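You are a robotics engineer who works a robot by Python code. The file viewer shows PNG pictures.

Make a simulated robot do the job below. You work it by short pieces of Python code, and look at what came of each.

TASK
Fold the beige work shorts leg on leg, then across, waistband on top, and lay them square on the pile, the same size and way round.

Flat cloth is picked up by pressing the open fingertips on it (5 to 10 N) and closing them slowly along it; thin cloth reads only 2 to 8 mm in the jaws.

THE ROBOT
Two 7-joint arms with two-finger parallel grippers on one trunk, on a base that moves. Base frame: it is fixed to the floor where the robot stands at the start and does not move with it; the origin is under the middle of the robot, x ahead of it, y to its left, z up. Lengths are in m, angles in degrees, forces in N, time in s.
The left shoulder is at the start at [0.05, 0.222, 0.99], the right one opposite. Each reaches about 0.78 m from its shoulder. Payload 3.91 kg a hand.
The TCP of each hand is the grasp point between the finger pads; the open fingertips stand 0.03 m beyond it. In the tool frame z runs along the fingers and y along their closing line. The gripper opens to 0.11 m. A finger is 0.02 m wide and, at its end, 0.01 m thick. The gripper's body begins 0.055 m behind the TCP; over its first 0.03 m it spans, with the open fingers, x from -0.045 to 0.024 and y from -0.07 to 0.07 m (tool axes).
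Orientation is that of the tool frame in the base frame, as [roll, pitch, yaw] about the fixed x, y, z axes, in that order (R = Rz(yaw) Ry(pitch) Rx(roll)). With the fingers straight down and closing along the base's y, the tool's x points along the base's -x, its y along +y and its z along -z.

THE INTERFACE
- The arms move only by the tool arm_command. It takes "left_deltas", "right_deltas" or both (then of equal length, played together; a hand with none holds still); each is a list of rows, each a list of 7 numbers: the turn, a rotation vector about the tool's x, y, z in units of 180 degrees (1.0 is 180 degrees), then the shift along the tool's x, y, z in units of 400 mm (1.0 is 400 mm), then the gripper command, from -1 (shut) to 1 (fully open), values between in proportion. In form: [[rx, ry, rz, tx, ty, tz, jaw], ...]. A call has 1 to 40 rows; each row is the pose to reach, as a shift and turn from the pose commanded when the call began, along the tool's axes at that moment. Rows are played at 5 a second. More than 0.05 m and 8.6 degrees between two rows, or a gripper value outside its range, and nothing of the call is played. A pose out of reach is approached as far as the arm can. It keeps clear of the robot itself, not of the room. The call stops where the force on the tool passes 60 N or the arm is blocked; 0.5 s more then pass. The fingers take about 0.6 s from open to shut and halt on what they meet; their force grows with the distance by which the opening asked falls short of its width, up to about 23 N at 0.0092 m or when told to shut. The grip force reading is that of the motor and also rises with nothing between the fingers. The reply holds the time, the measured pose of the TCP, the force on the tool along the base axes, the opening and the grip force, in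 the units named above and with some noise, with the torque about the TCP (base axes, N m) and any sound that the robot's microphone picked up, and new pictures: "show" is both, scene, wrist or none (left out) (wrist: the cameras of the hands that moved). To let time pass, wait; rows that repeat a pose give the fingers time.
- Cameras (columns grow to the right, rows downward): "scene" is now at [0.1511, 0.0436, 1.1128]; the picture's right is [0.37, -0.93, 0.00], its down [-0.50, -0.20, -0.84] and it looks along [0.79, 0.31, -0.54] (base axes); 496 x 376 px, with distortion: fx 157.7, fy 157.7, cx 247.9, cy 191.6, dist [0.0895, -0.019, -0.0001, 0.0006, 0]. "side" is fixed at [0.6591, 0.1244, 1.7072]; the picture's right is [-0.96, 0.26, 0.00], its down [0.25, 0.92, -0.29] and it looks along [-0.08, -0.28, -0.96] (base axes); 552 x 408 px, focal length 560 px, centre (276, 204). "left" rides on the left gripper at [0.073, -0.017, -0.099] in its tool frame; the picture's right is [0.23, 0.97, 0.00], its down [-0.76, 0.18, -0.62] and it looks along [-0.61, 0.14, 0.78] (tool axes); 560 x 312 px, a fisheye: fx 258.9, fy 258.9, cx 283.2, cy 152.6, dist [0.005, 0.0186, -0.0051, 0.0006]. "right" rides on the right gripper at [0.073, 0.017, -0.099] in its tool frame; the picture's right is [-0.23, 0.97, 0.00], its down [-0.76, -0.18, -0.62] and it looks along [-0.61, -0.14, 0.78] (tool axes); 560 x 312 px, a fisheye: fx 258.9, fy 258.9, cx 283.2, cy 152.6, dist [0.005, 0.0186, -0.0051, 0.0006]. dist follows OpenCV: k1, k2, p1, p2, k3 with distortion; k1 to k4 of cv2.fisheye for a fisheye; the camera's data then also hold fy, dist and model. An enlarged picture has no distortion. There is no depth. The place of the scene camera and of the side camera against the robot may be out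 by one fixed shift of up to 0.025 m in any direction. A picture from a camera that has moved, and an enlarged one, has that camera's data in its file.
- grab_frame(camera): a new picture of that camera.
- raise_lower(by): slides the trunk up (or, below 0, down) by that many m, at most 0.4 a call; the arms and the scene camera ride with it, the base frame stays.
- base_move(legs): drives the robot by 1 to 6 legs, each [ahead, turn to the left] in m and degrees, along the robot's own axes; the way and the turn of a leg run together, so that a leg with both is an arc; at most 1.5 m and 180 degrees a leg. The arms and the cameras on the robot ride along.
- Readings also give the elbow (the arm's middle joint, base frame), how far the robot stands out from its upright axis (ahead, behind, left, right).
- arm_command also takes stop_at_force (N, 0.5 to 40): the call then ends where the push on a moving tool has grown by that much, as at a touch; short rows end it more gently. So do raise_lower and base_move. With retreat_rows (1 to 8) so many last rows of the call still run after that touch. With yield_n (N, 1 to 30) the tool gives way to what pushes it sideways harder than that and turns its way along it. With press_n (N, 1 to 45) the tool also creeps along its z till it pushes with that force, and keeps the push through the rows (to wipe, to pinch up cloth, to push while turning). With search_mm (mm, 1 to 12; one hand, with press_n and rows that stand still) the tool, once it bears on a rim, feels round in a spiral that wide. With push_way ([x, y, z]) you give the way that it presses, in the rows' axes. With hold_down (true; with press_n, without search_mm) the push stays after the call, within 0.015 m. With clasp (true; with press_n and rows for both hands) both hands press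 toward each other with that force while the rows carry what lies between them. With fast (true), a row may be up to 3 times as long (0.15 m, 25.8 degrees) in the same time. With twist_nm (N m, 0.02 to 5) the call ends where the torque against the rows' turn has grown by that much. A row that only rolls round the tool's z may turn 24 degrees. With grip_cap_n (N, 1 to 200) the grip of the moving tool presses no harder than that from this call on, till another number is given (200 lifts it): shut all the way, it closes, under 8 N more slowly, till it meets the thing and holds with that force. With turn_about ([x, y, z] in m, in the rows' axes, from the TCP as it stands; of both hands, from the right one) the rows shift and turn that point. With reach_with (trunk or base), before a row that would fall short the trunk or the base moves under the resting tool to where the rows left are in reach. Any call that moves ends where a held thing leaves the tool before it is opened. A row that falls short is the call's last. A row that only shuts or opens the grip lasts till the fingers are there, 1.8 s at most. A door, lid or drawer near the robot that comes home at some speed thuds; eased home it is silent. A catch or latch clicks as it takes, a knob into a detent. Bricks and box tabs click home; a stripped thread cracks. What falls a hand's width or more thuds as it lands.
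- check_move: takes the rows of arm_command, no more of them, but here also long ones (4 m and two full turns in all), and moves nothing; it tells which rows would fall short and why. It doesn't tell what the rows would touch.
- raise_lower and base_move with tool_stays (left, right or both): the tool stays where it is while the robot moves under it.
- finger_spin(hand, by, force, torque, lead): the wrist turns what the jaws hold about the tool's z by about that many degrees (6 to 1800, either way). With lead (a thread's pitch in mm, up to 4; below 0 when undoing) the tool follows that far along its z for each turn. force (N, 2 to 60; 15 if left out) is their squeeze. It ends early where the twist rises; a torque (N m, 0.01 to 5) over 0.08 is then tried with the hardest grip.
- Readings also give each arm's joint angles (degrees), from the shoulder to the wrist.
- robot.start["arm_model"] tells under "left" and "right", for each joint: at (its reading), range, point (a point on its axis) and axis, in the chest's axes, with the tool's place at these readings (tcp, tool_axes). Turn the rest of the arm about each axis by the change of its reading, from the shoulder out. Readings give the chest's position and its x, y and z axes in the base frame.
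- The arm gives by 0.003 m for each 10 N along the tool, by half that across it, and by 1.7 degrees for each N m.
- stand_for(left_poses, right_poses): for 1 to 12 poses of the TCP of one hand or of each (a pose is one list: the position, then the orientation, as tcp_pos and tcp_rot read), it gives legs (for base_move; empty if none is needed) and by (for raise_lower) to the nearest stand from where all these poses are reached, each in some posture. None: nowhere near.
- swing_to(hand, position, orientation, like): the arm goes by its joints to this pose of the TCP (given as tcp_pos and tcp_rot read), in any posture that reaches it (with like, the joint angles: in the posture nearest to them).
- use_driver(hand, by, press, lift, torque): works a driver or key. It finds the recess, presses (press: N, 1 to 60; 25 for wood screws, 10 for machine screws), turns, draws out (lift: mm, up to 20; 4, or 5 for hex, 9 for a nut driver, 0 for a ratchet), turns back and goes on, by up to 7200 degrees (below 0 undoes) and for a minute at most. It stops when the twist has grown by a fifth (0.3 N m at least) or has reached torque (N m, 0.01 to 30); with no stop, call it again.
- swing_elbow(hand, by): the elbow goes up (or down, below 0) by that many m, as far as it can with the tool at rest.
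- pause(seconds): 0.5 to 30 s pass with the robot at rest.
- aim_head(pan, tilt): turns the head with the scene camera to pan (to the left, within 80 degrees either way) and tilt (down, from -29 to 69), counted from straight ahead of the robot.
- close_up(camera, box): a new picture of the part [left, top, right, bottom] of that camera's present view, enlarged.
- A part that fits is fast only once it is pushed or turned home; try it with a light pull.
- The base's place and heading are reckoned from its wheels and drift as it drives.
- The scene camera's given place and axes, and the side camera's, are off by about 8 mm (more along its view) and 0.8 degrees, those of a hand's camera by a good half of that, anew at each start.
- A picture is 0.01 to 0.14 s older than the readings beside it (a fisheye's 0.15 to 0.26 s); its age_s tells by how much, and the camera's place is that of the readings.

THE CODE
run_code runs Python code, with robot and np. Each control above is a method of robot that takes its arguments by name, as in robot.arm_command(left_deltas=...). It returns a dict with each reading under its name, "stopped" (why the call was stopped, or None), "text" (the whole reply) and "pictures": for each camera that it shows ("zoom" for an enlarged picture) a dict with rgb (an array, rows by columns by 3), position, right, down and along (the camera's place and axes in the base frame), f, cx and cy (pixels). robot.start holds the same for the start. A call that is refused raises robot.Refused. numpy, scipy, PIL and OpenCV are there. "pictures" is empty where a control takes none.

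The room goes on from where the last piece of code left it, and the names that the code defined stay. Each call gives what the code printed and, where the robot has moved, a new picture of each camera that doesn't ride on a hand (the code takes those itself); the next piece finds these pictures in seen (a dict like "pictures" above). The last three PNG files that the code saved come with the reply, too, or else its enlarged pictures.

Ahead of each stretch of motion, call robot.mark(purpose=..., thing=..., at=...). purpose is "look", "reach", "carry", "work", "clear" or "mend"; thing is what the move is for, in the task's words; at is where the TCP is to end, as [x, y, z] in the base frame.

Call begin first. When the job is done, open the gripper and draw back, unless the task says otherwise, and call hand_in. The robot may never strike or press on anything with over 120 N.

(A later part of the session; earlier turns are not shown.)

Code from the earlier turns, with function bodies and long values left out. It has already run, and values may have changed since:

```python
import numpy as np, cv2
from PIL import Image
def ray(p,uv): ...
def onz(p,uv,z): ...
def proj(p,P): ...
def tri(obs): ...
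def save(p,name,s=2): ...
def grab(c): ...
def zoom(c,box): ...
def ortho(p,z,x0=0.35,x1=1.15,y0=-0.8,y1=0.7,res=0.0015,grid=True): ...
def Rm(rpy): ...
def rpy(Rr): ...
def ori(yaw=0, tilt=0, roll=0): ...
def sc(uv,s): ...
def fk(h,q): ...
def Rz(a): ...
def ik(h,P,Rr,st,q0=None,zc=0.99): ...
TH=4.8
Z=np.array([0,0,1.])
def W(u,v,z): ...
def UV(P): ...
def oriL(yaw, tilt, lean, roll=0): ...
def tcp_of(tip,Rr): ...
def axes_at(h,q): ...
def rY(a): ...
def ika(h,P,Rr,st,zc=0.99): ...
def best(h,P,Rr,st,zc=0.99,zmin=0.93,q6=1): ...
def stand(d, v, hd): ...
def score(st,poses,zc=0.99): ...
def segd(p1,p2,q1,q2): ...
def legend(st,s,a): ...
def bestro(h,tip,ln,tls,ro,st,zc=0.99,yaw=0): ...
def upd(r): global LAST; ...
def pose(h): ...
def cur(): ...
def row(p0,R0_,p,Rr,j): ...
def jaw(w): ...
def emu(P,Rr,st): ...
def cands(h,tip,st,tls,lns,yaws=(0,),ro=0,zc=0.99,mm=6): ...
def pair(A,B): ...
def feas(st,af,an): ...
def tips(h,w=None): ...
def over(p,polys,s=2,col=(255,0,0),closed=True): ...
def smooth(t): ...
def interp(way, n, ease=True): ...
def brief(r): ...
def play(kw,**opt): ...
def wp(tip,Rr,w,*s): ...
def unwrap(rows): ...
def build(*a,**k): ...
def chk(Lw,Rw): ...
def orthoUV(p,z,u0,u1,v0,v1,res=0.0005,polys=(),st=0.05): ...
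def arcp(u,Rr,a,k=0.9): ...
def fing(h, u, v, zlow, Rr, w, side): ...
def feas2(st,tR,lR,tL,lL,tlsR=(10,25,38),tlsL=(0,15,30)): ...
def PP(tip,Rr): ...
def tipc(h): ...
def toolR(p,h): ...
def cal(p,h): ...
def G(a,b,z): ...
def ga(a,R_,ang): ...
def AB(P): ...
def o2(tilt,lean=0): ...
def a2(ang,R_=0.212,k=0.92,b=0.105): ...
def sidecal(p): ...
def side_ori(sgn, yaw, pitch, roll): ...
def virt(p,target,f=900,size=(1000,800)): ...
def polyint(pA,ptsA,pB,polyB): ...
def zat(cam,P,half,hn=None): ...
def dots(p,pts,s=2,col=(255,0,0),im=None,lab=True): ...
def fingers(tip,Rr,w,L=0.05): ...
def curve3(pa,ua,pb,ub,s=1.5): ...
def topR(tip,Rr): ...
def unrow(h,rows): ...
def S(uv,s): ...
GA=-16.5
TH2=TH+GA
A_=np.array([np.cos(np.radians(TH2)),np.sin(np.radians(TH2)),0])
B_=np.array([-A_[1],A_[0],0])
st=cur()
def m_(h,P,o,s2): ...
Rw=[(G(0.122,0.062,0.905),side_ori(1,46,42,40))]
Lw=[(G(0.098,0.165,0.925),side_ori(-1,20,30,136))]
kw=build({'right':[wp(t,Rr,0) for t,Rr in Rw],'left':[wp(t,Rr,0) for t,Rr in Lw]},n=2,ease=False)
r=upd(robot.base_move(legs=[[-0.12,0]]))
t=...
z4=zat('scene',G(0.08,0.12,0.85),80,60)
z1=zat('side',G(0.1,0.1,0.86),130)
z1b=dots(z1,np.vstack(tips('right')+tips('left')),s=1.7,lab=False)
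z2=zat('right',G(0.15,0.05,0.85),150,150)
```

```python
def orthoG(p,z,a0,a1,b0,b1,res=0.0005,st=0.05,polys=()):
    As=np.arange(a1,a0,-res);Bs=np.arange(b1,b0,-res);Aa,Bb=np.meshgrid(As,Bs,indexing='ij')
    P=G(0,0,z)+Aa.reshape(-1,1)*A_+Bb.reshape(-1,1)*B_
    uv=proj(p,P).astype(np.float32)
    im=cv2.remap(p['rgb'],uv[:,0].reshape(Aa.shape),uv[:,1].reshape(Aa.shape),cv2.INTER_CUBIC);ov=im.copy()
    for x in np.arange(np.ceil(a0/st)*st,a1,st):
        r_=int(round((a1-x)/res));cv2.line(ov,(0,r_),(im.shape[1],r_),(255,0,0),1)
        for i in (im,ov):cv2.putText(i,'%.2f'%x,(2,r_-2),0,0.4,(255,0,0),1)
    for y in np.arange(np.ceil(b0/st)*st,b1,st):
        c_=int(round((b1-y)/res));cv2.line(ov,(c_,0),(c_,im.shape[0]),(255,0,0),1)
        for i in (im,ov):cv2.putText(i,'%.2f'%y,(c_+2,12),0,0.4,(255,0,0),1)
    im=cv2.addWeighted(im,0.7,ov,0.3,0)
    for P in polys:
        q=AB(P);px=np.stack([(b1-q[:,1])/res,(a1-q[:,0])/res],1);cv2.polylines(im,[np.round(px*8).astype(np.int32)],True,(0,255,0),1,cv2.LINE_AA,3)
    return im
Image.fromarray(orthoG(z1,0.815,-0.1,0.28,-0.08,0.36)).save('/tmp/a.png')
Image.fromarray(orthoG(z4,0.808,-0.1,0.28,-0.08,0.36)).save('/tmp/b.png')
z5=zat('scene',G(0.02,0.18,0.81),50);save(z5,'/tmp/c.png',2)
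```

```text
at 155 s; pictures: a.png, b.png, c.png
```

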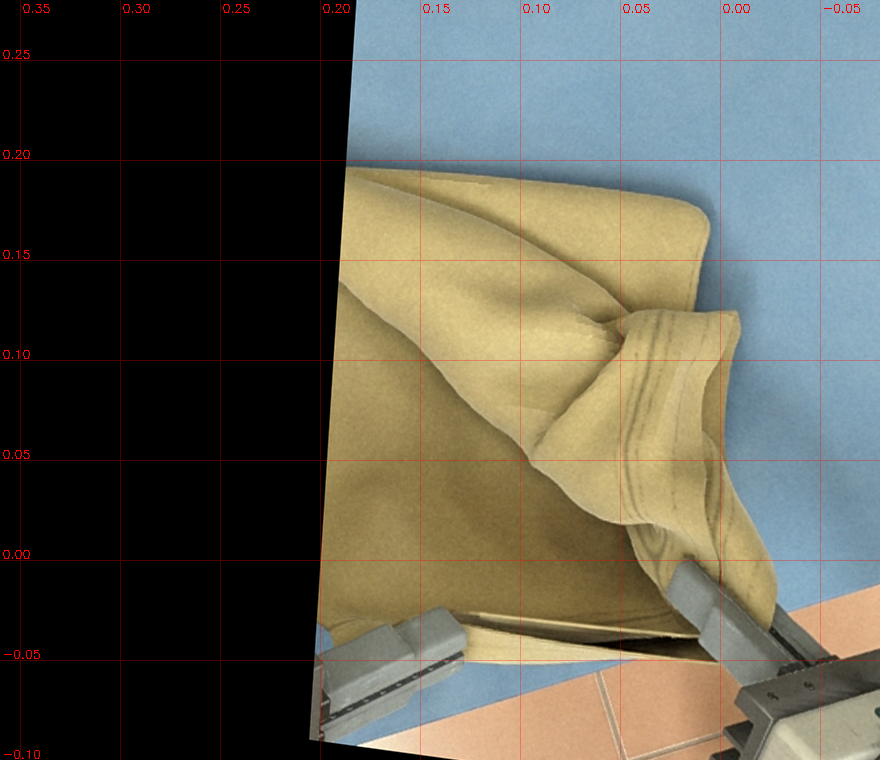

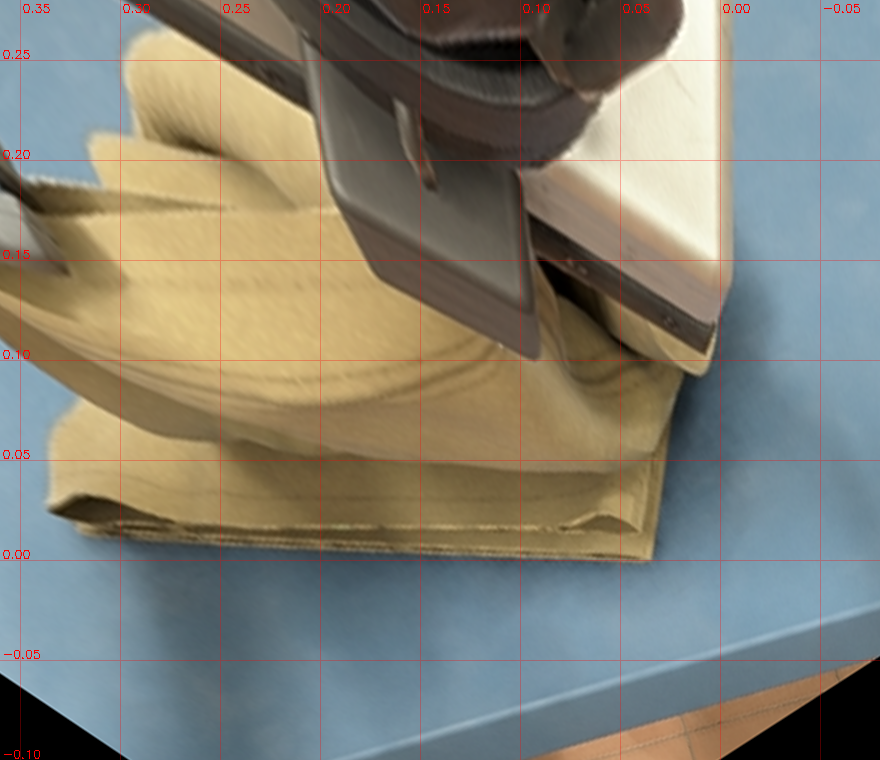

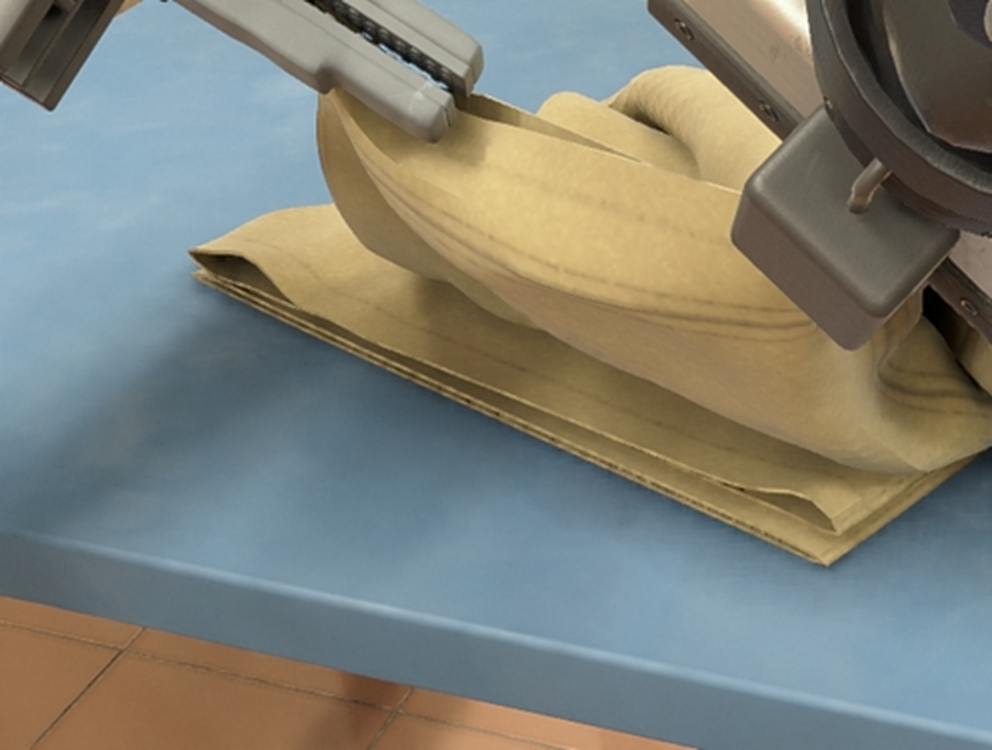

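```python
Rw=[(G(-0.03,0.04,0.868),side_ori(1,52,41,40)),(G(-0.056,0.047,0.832),side_ori(1,56,40,40))]
Lw=[(G(-0.052,0.15,0.882),side_ori(-1,20,31,146)),(G(-0.078,0.16,0.838),side_ori(-1,20,33,155))]
kw=build({'right':[wp(t,Rr,0,i+1) for i,(t,Rr) in enumerate(Rw)],'left':[wp(t,Rr,0,i+1) for i,(t,Rr) in enumerate(Lw)]},n=6)
print([round(float(np.linalg.norm(topR(*a)-b[0])),3) for a,b in zip(unrow('right',kw['right_deltas']),unrow('left',kw['left_deltas']))])
def lowest(tip,Rr):
    return min((tip+Rr@[x,y,z])[2] for x in(-0.045,0.024) for y in(-0.07,0.07) for z in(-0.085,-0.115))
print(lowest(*Lw[-1]),lowest(*Rw[-1]))
t=robot.check_move(**kw)['text'];print(t)
assert 'every row' in t
robot.mark(purpose='work',thing='waistband of the beige work shorts (fold across)',at=list(tcp_of(*Rw[-1])))
r=play(kw)
z4=zat('scene',G(0.05,0.14,0.83),70,52);save(z4,'/tmp/a.png',2)
z1=zat('side',G(0.06,0.1,0.84),130);Image.fromarray(orthoG(z1,0.82,-0.15,0.25,-0.08,0.26,res=0.0004)).save('/tmp/b.png')
z2=zat('right',G(0.08,0.02,0.84),150,150);save(z2,'/tmp/c.png',1.5)
```

```text
[0.134, 0.134, 0.135, 0.136, 0.137, 0.137]
0.8151380739302421 0.8234010861622385
every row is in reach
t 156.4 stopped None
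  left tcp [0.4926 0.2132 0.8541] tip uv [-0.0866  0.2353] z 0.8378 rot [-125.5, -21.0, -157.8] F [-0.9, -2.2, 2.8] w 0.0034 6.2 q [68.0, 76.9, -69.6, 88.4, -38.4, 76.4, -147.3] el [0.183, 0.39, 0.965]
  right tcp [0.4748 0.067  0.8513] tip uv [-0.096   0.1232] z 0.8320 rot [-137.7, -29.7, -39.2] F [1.4, 0.5, -2.1] w 0.0032 22.4 q [115.3, -14.2, -110.8, 99.7, -122.7, 67.7, 159.5] el [0.394, -0.239, 1.106]
at 157 s; pictures: scene, side, a.png, b.png, c.png
```

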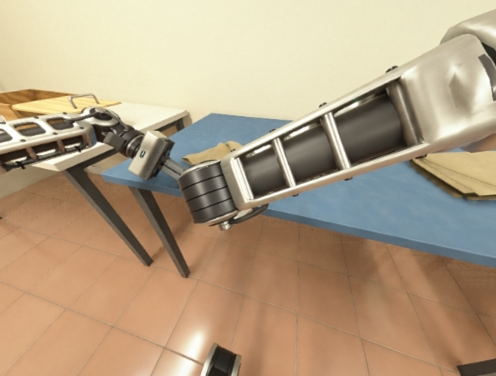

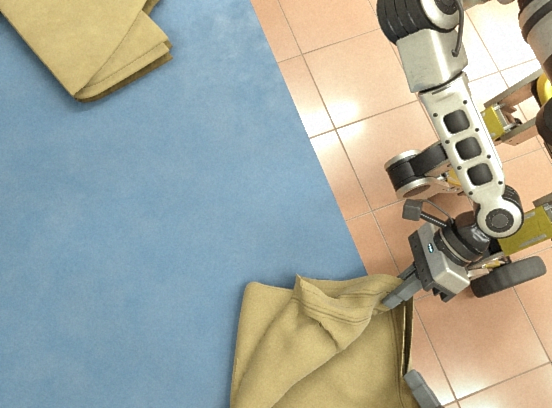

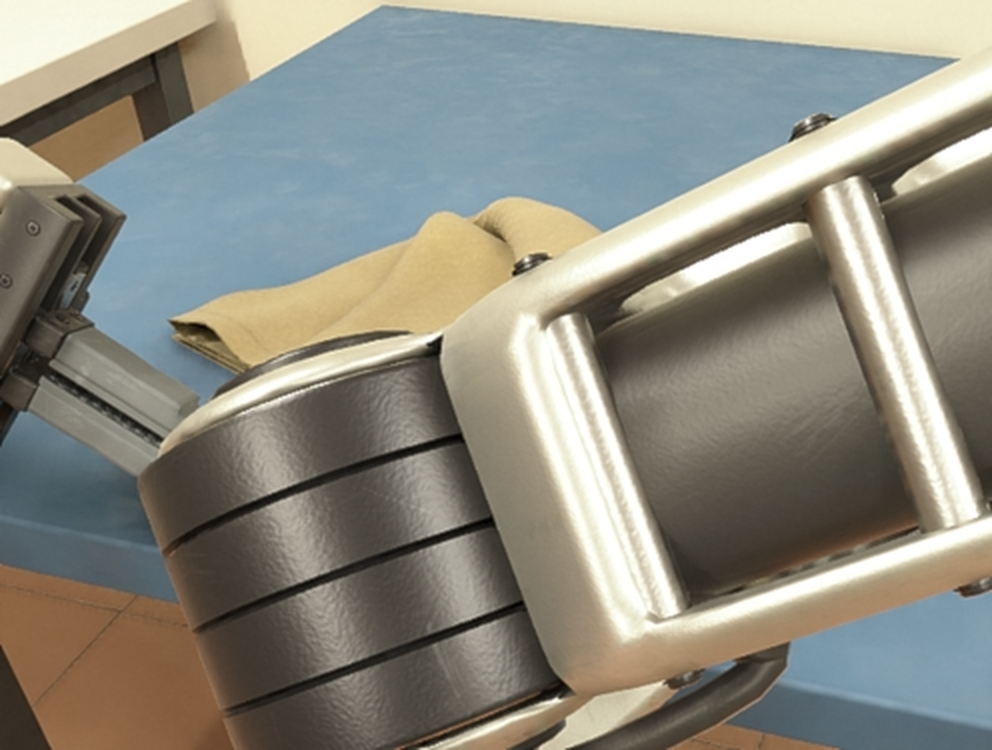

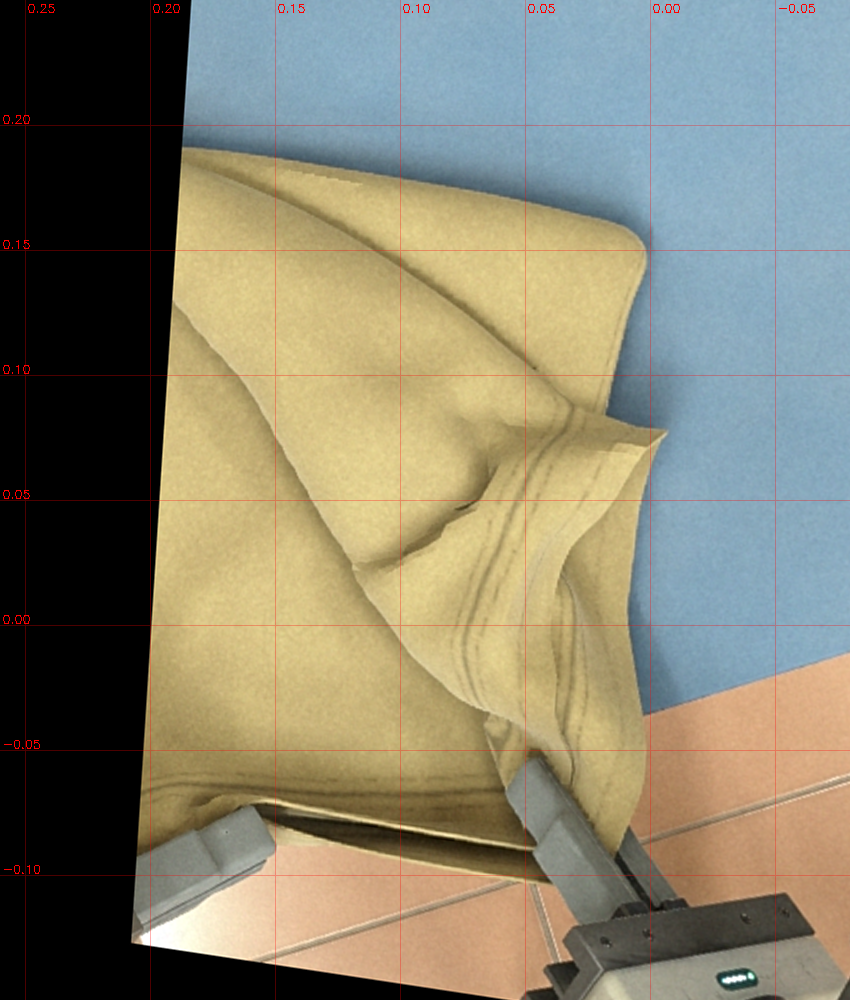

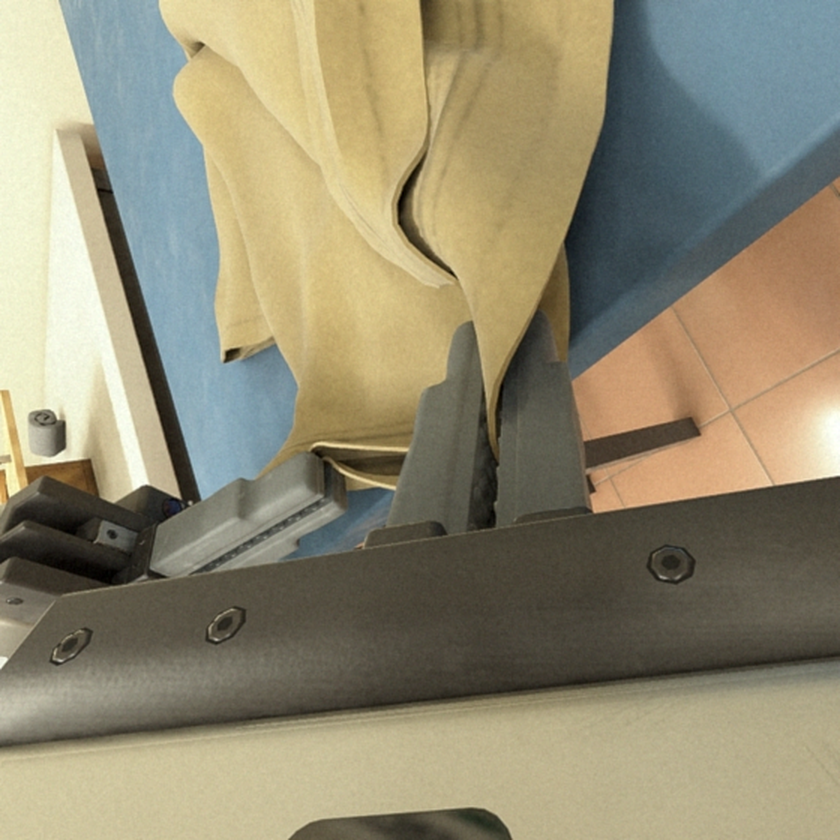

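```python
pl=cal(grab('left'),'left');pr=cal(grab('right'),'right')
hem=[G(0.01,0.04,0.803),G(0.02,0.32,0.803)]
zl=zat('left',G(0.0,0.1,0.81),150,150)
Image.fromarray(dots(zl,hem,s=1.7)).save('/tmp/a.png')
zr=zat('right',G(0.02,0.1,0.81),150,150)
Image.fromarray(dots(zr,hem,s=1.7)).save('/tmp/b.png')
Image.fromarray(orthoG(z4,0.808,-0.1,0.28,0.1,0.40)).save('/tmp/c.png')
```

```text
at 157 s; pictures: a.png, b.png, c.png
```

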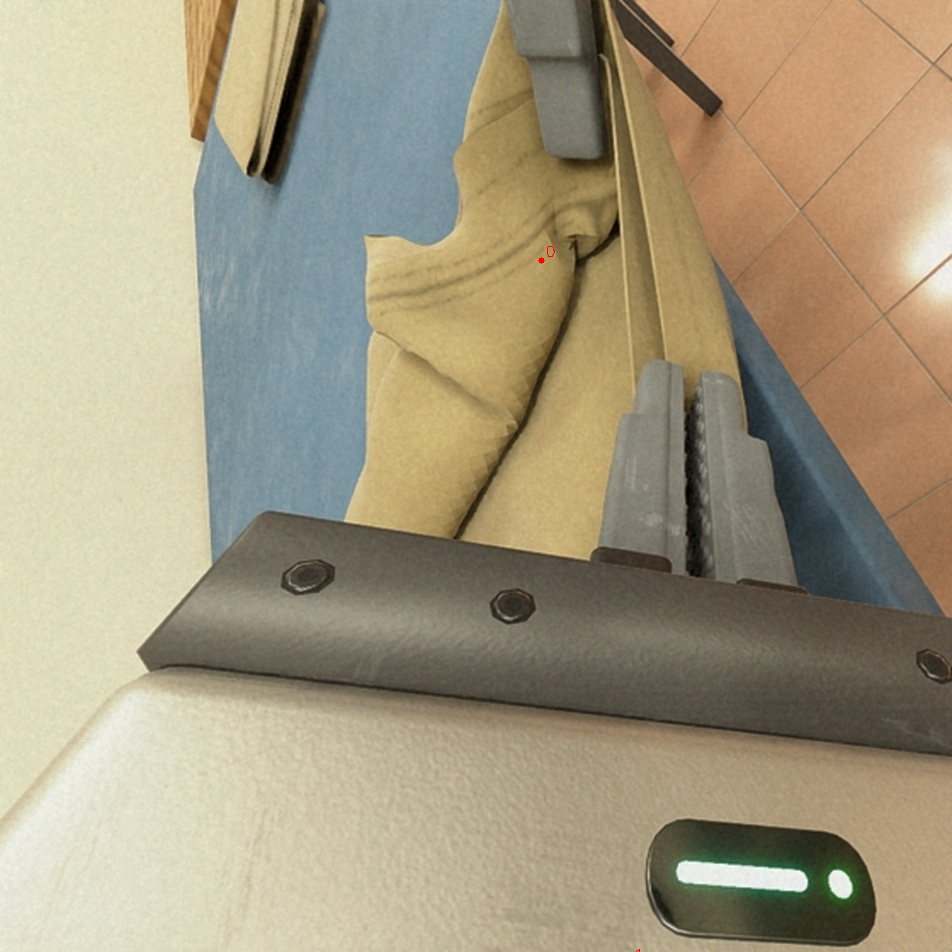

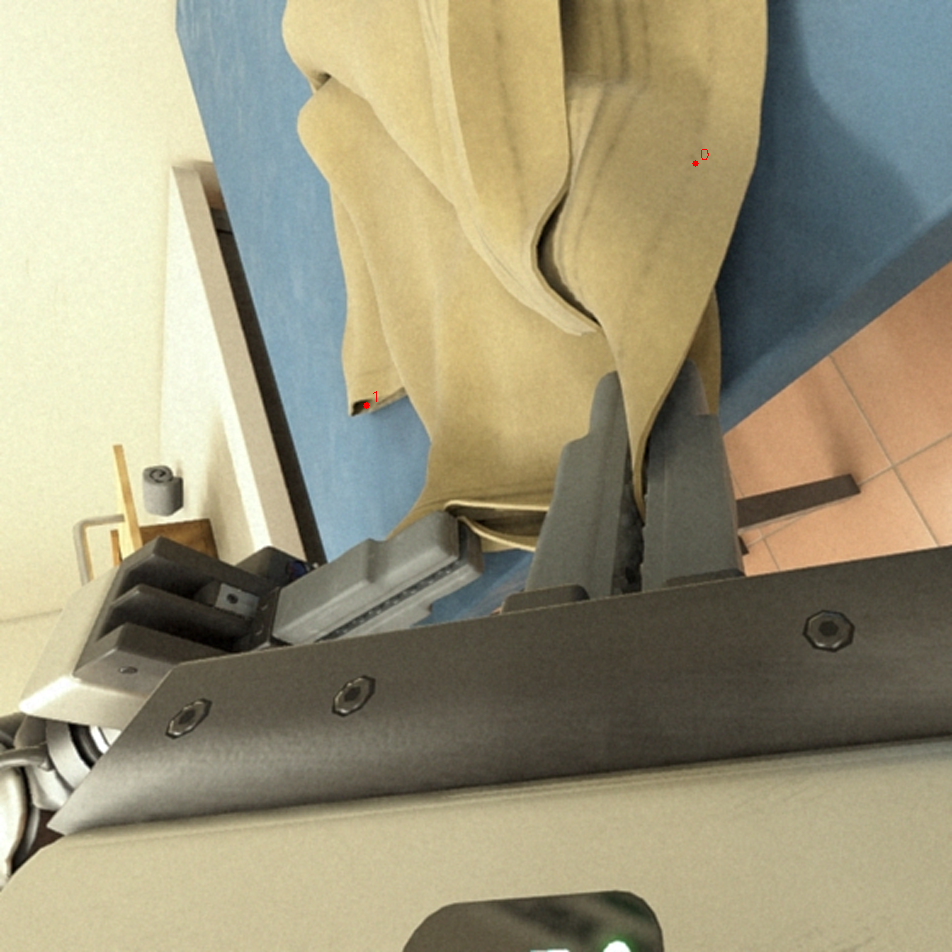

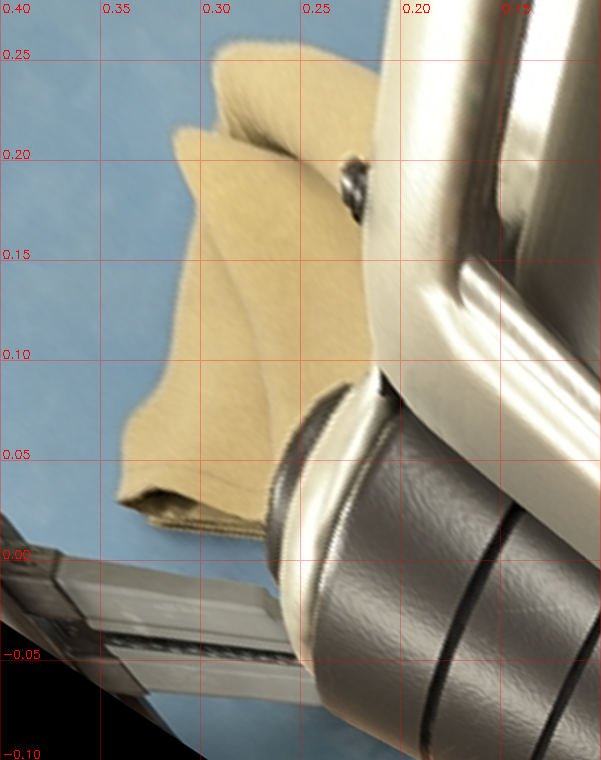

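```python
zs=zat('side',G(0.06,0.03,0.84),55);save(zs,'/tmp/a.png',2)
zl2=zat('left',G(0.07,0.02,0.84),55,55);save(zl2,'/tmp/b.png',1.8)
zr2=cal(zoom('right',[170,0,410,130]),'right');save(zr2,'/tmp/c.png',1.8)
print(zr2['rgb'].shape, proj(pr,[G(0.078,0,0.84)]))
```

```text
(560, 560, 3) [[ 274.75735051 -105.50355352]]
at 157 s; pictures: a.png, b.png, c.png
```

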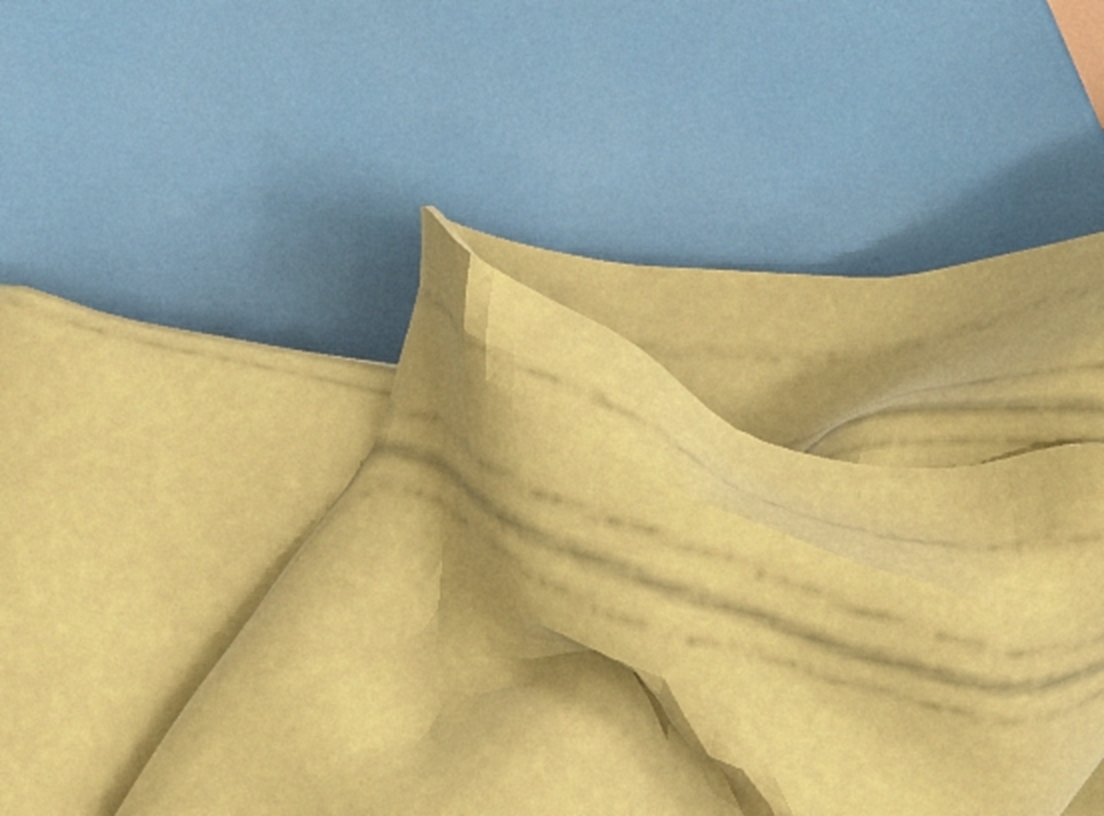

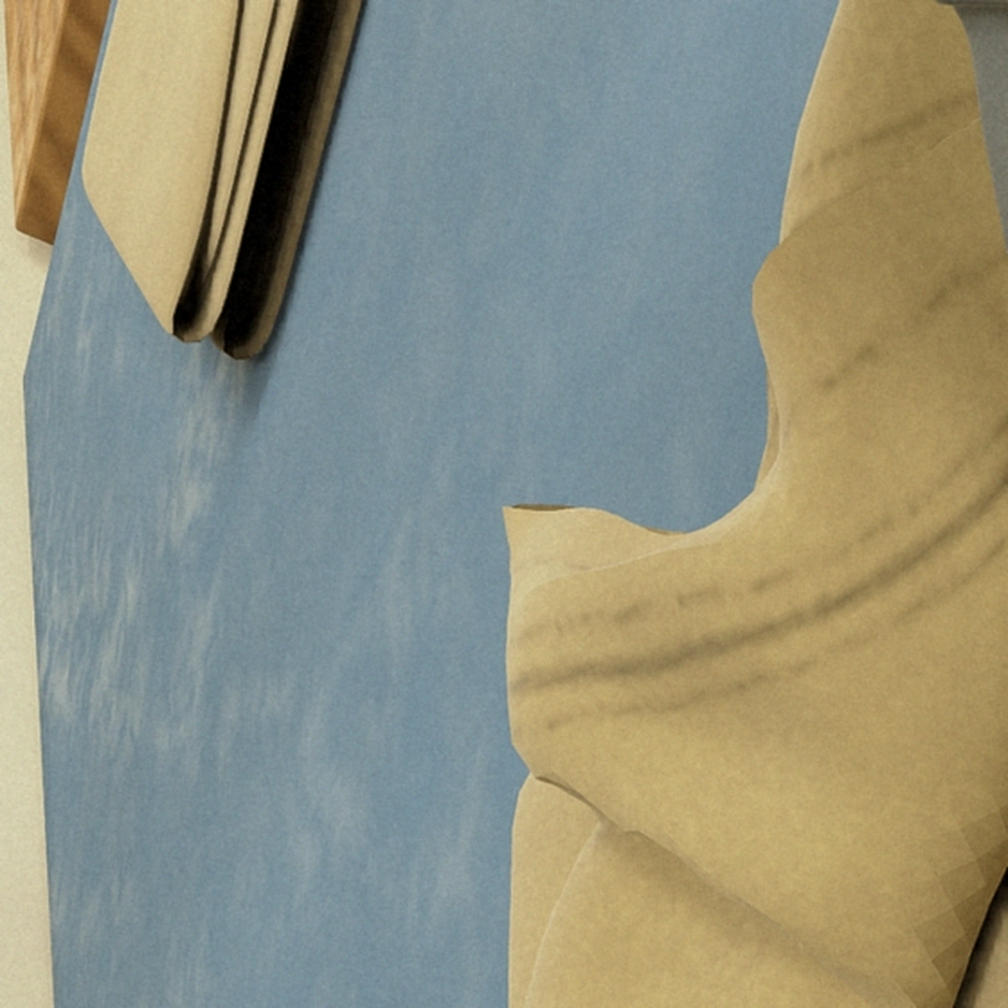

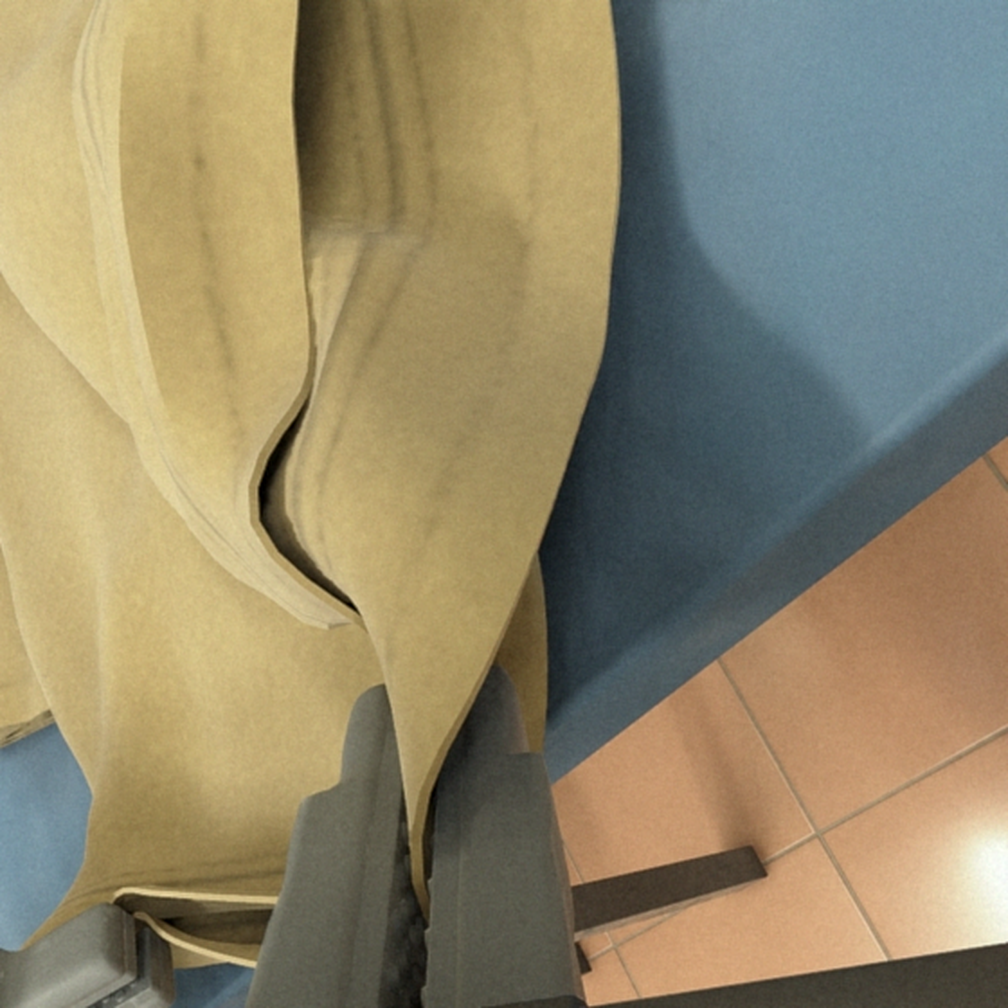

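```python
for nm,ua,ub in (('corner',(428,207),(504,507)),('lower stitch at seam',(378,447),(510,692)),('lower stitch top',(450,480),(510,692)),('edge pt',(468,250),(600,510)),('edge2',(610,330),(690,533))):
    X,e=tri([(zs,S(ua,2)),(zl2,S(ub,1.8))]);print(nm,AB(X).round(4),X[2].round(4),e)
# lower stitch curve
cs=[(378,447),(420,452),(460,485),(520,538),(600,568),(700,600),(800,630),(900,665),(1000,688),(1100,662)]
cl=[(515,690),(600,668),(700,645),(800,608),(900,550),(1000,465)]
for X,e,i in curve3(zl2,(np.array(cl)+0.5)*2/1.8-0.5,zs,cs,s=2): print('stitch',AB(X).round(3),X[2].round(3),e,i)
```

```text
corner [ 0.0793 -0.0001] 0.852 [0.0011, 0.0011]
lower stitch at seam [0.0882 0.0339] 0.8495 [0.0012, 0.0012]
lower stitch top [0.0781 0.0406] 0.8534 [0.0005, 0.0005]
edge pt [0.0714 0.003 ] 0.8394 [0.0013, 0.0013]
edge2 [0.0509 0.0173] 0.8337 [0.0003, 0.0003]
stitch [0.052 0.059] 0.863 0.0 145
stitch [0.032 0.066] 0.859 0.0 191
stitch [0.01  0.074] 0.855 0.0 239
stitch [-0.006  0.076] 0.85 0.0 274
stitch [-0.019  0.073] 0.843 0.0003 299
stitch [-0.025  0.068] 0.832 0.0068 299
at 157 s; pictures: none, as the robot has not moved
```

```python
RL0=side_ori(-1,20,34,160); Rp=side_ori(-1,85,86,180); Tp=G(0.076,0.018,0.828)
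RR0=side_ori(1,56,40,40)
kw=build({'right':[wp(G(-0.056,0.056,0.831),RR0,0)],'left':[wp(G(-0.096,0.168,0.833),RL0,0)]},n=2,ease=False)
print([round(float(np.linalg.norm(topR(*a)-b[0])),3) for a,b in zip(unrow('right',kw['right_deltas']),unrow('left',kw['left_deltas']))],lowest(G(-0.096,0.168,0.833),RL0))
t=robot.check_move(**kw)['text'];print(t)
print(best('left',tcp_of(Tp,Rp),Rp,cur()))
print(chk([(G(-0.125,0.18,0.845),RL0,cur()),(G(-0.105,0.17,0.90),side_ori(-1,35,45,165),cur()),(G(0.0,0.09,0.925),side_ori(-1,60,68,173),cur()),(Tp+0.06*Z,Rp,cur()),(Tp,Rp,cur())],None))
```

```text
[0.135, 0.137] 0.8132389228226732
every row is in reach
(np.float64(33.83342711540138), array([ 107.,   23., -108.,   73.,  -73.,   81.,  -63.]), array([0.38, 0.21, 1.07]))
every row is in reach
at 157 s; pictures: scene, side
```

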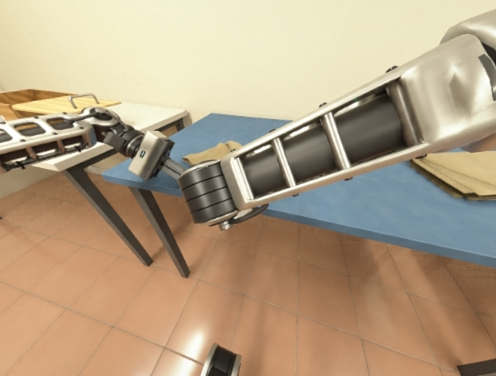

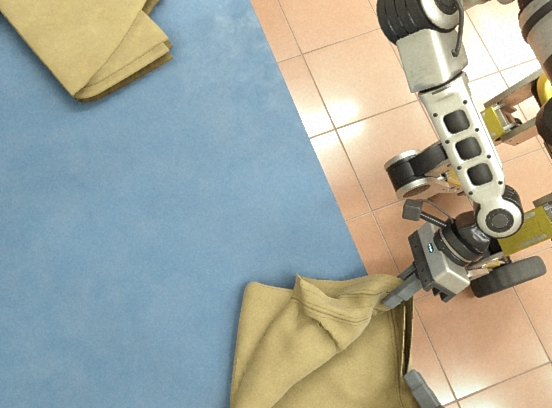

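```python
kw['left_deltas'].append(kw['left_deltas'][-1][:6]+[jaw(0.024)]);kw['right_deltas'].append(list(kw['right_deltas'][-1]))
robot.mark(purpose='work',thing='waistband of the beige work shorts (fold across)',at=list(tcp_of(G(-0.096,0.168,0.833),RL0)))
r=play(kw)
robot.mark(purpose='mend',thing='outer waistband corner of the beige work shorts',at=list(tcp_of(Tp,Rp)))
kw=build({'left':[wp(G(-0.128,0.182,0.843),RL0,0.028,2.2),wp(G(-0.108,0.172,0.90),side_ori(-1,33,44,165),0.04,5),wp(G(-0.005,0.095,0.928),side_ori(-1,60,67,173),0.055,10),wp(Tp+0.062*Z-0.003*A_,Rp,0.058,14.5)]})
print(len(kw['left_deltas']))
t=robot.check_move(**kw)['text'];print(t);assert 'every row' in t
r=play(kw)
z4=zat('scene',G(0.05,0.14,0.83),70,52);save(z4,'/tmp/a.png',1.6)
z1=zat('side',G(0.06,0.1,0.84),130);Image.fromarray(orthoG(z1,0.82,-0.15,0.25,-0.08,0.26,res=0.0005)).save('/tmp/b.png')
z3=zat('left',G(0.076,0.018,0.84),110,110);Image.fromarray(over(z3,fingers(Tp,Rp,0.058),s=1.7)).save('/tmp/c.png')
```

```text
t 157.4 stopped None
  left tcp [0.4779 0.227  0.8499] tip uv [-0.0997  0.2507] z 0.8331 rot [-125.8, -16.5, -159.7] F [-1.2, 0.2, 1.2] w 0.0244 0.1 q [66.7, 80.4, -69.5, 90.2, -38.4, 76.3, -153.6] el [0.166, 0.393, 0.97]
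  right tcp [0.4756 0.073  0.8503] tip uv [-0.0947  0.1293] z 0.8311 rot [-137.3, -29.3, -39.3] F [1.4, -0.5, -2.6] w 0.0031 23.3 q [111.7, -13.9, -108.7, 98.3, -124.9, 70.0, 157.5] el [0.401, -0.24, 1.09]
13
every row is in reach
t 160.5 stopped None
  left tcp [0.6128 0.0204 0.9203] tip uv [0.0178 0.0576] z 0.8904 rot [-175.8, 0.2, -106.7] F [-0.3, 1.0, 1.2] w 0.0584 0.0 q [96.9, 21.7, -77.6, 69.6, -91.4, 102.7, -61.6] el [0.392, 0.207, 1.029]
  right tcp [0.4756 0.0732 0.8504] tip uv [-0.0947  0.1294] z 0.8311 rot [-137.4, -29.3, -39.3] F [0.2, -1.7, -1.8] w 0.0031 23.2 q [111.8, -13.9, -108.7, 98.3, -124.8, 70.0, 157.4] el [0.401, -0.24, 1.09]
at 160 s; pictures: scene, side, a.png, b.png, c.png
```

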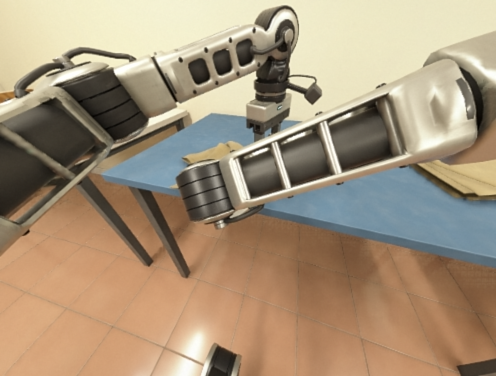

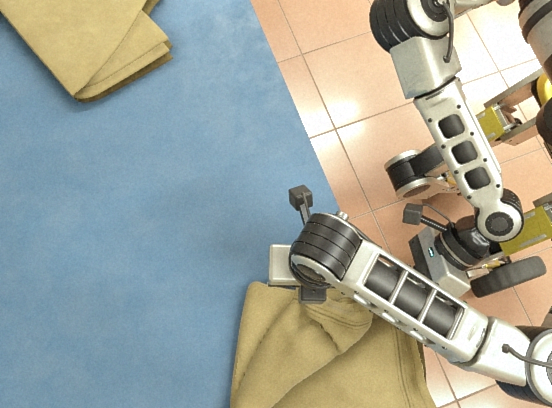

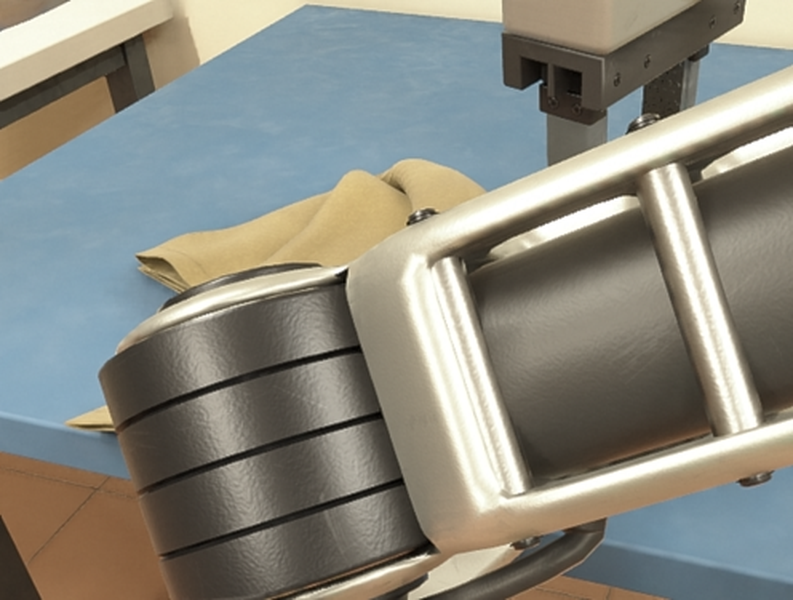

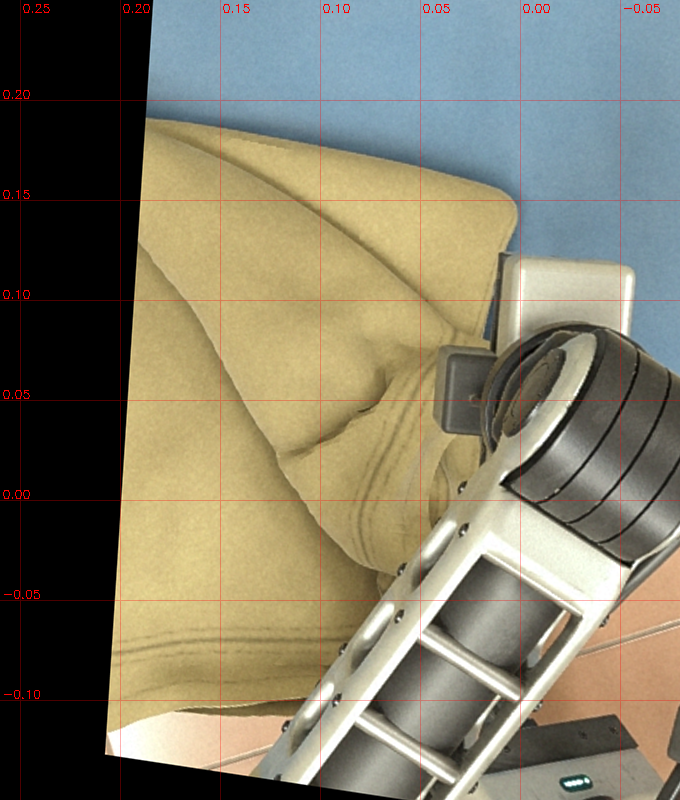

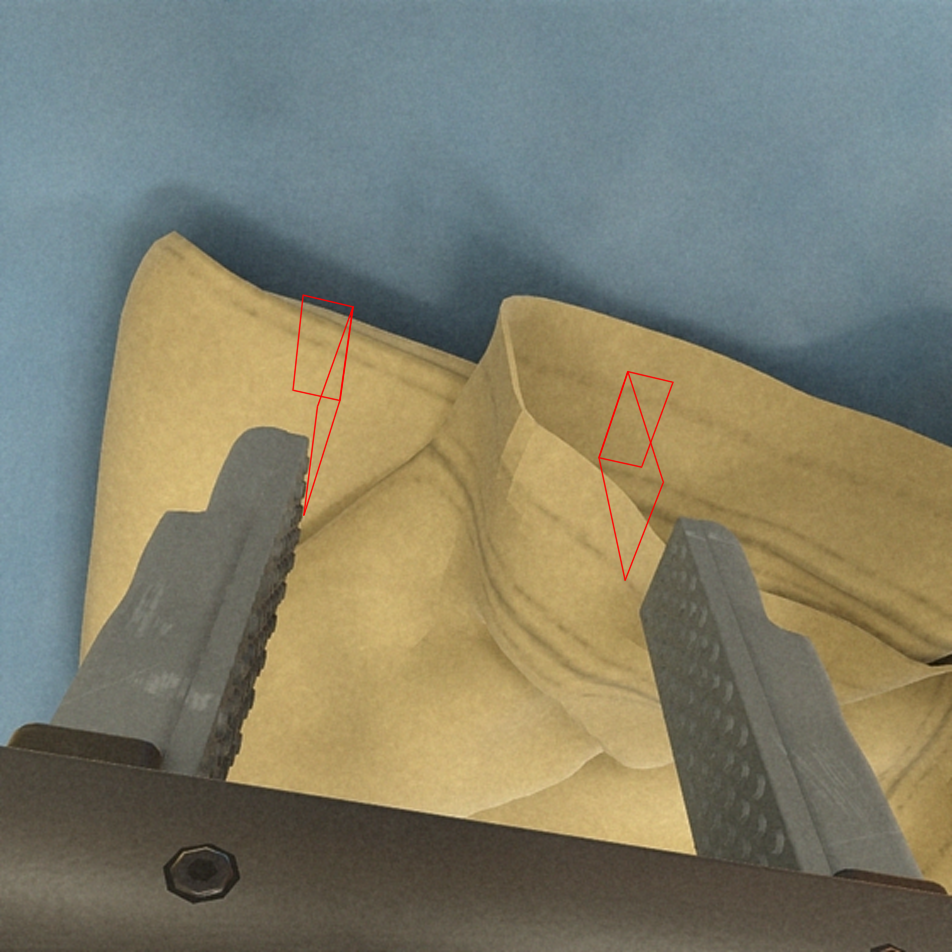

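```python
rimL=[(700,350),(600,312),(540,297),(505,300),(510,350),(525,412),(560,438),(600,465),(660,535)]
rimS=[(890,277),(640,265),(520,245),(445,222),(428,207),(468,250),(520,285),(610,330),(680,385),(740,430),(900,465)]
im=cv2.resize(zs['rgb'],None,fx=2,fy=2,interpolation=cv2.INTER_CUBIC)
for i,u in enumerate(rimL):
    P=np.array([onz(z3,S(u,1.7),z)[0] for z in np.arange(0.82,0.881,0.01)])
    q=((proj(zs,P)+0.5)*2-0.5).astype(int)
    cv2.polylines(im,[q.astype(np.int32)],False,(255,0,0),1)
    for k,x in enumerate(q): cv2.circle(im,tuple(int(v) for v in x),2 if k%3 else 4,(255,0,0),-1)
    cv2.putText(im,str(i),tuple(int(v)+5 for v in q[-1]),0,0.5,(255,0,0),1)
Image.fromarray(im).save('/tmp/a.png')
zr=cal(zoom('right',[150,0,430,160]),'right');save(zr,'/tmp/b.png',1.4)
```

```text
at 160 s; pictures: a.png, b.png
```

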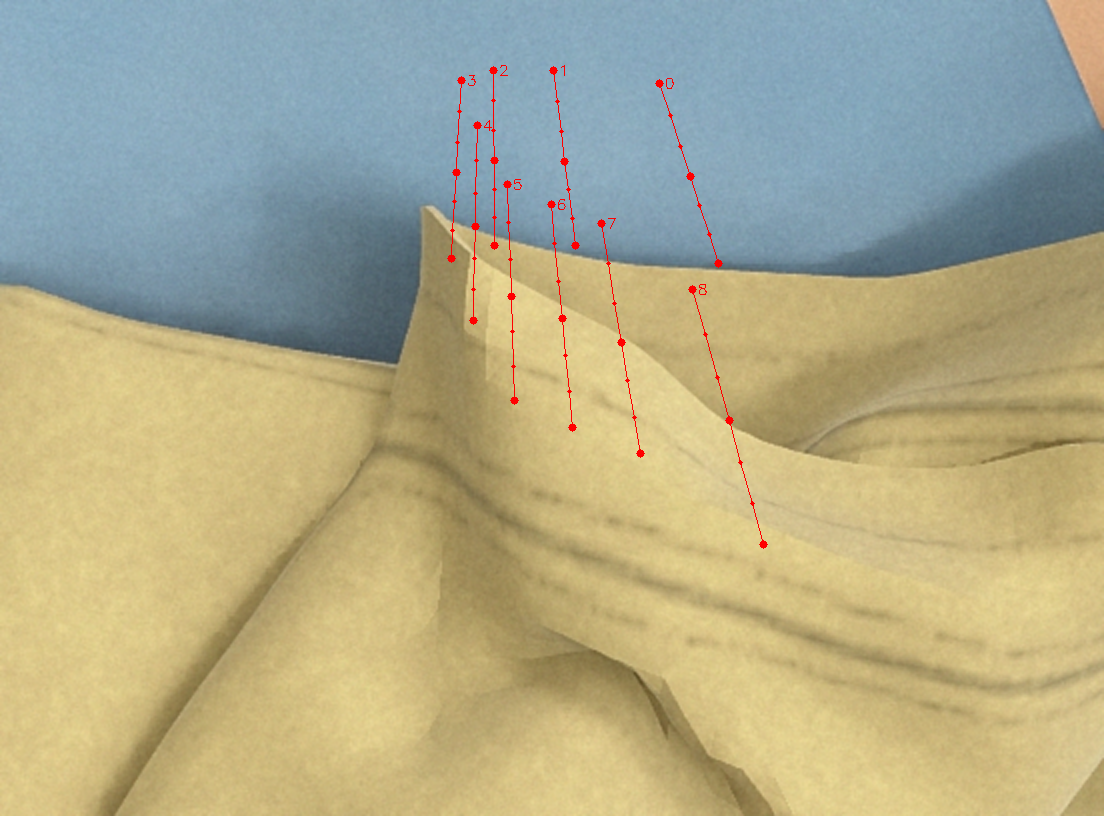

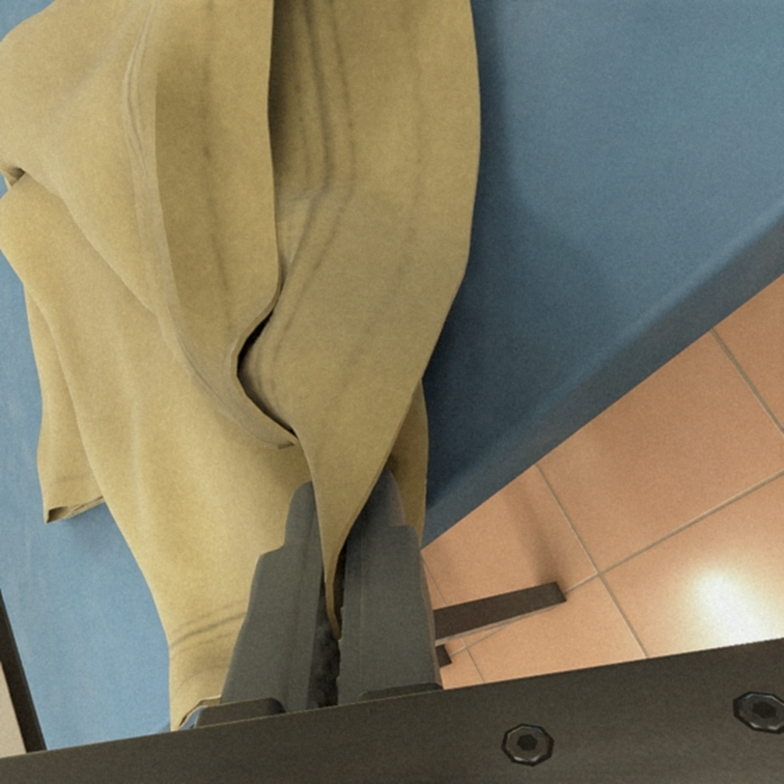

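```python
Rp=side_ori(-1,70,88,180); Tp=G(0.0735,0.027,0.8265); wgp=0.046
kw=build({'left':[wp(Tp+0.035*Z,side_ori(-1,73,88,180),wgp),wp(Tp,Rp,wgp)]},n=5)
t=robot.check_move(**kw)['text'];print(t);assert 'every row' in t
r=play(kw)
z3=zat('left',G(0.076,0.018,0.84),110,110);save(z3,'/tmp/a.png',1.7)
zr=cal(zoom('right',[150,0,430,160]),'right');save(zr,'/tmp/b.png',1.2)
```

```text
every row is in reach
t 162.0 stopped None
  left tcp [0.6182 0.0288 0.856 ] tip uv [0.0226 0.0656] z 0.8260 rot [-178.1, -0.1, -121.9] F [-0.1, 0.9, 1.3] w 0.0463 0.0 q [90.8, 22.8, -80.1, 69.3, -93.2, 97.9, -78.8] el [0.3921, 0.212, 0.998]
  right tcp [0.4758 0.0729 0.8505] tip uv [-0.0945  0.1291] z 0.8312 rot [-137.4, -29.3, -39.3] F [0.3, -1.9, -1.9] w 0.0031 23.0 q [111.8, -13.9, -108.7, 98.3, -124.8, 70.0, 157.4] el [0.401, -0.24, 1.09]
at 162 s; pictures: scene, side, a.png, b.png
```

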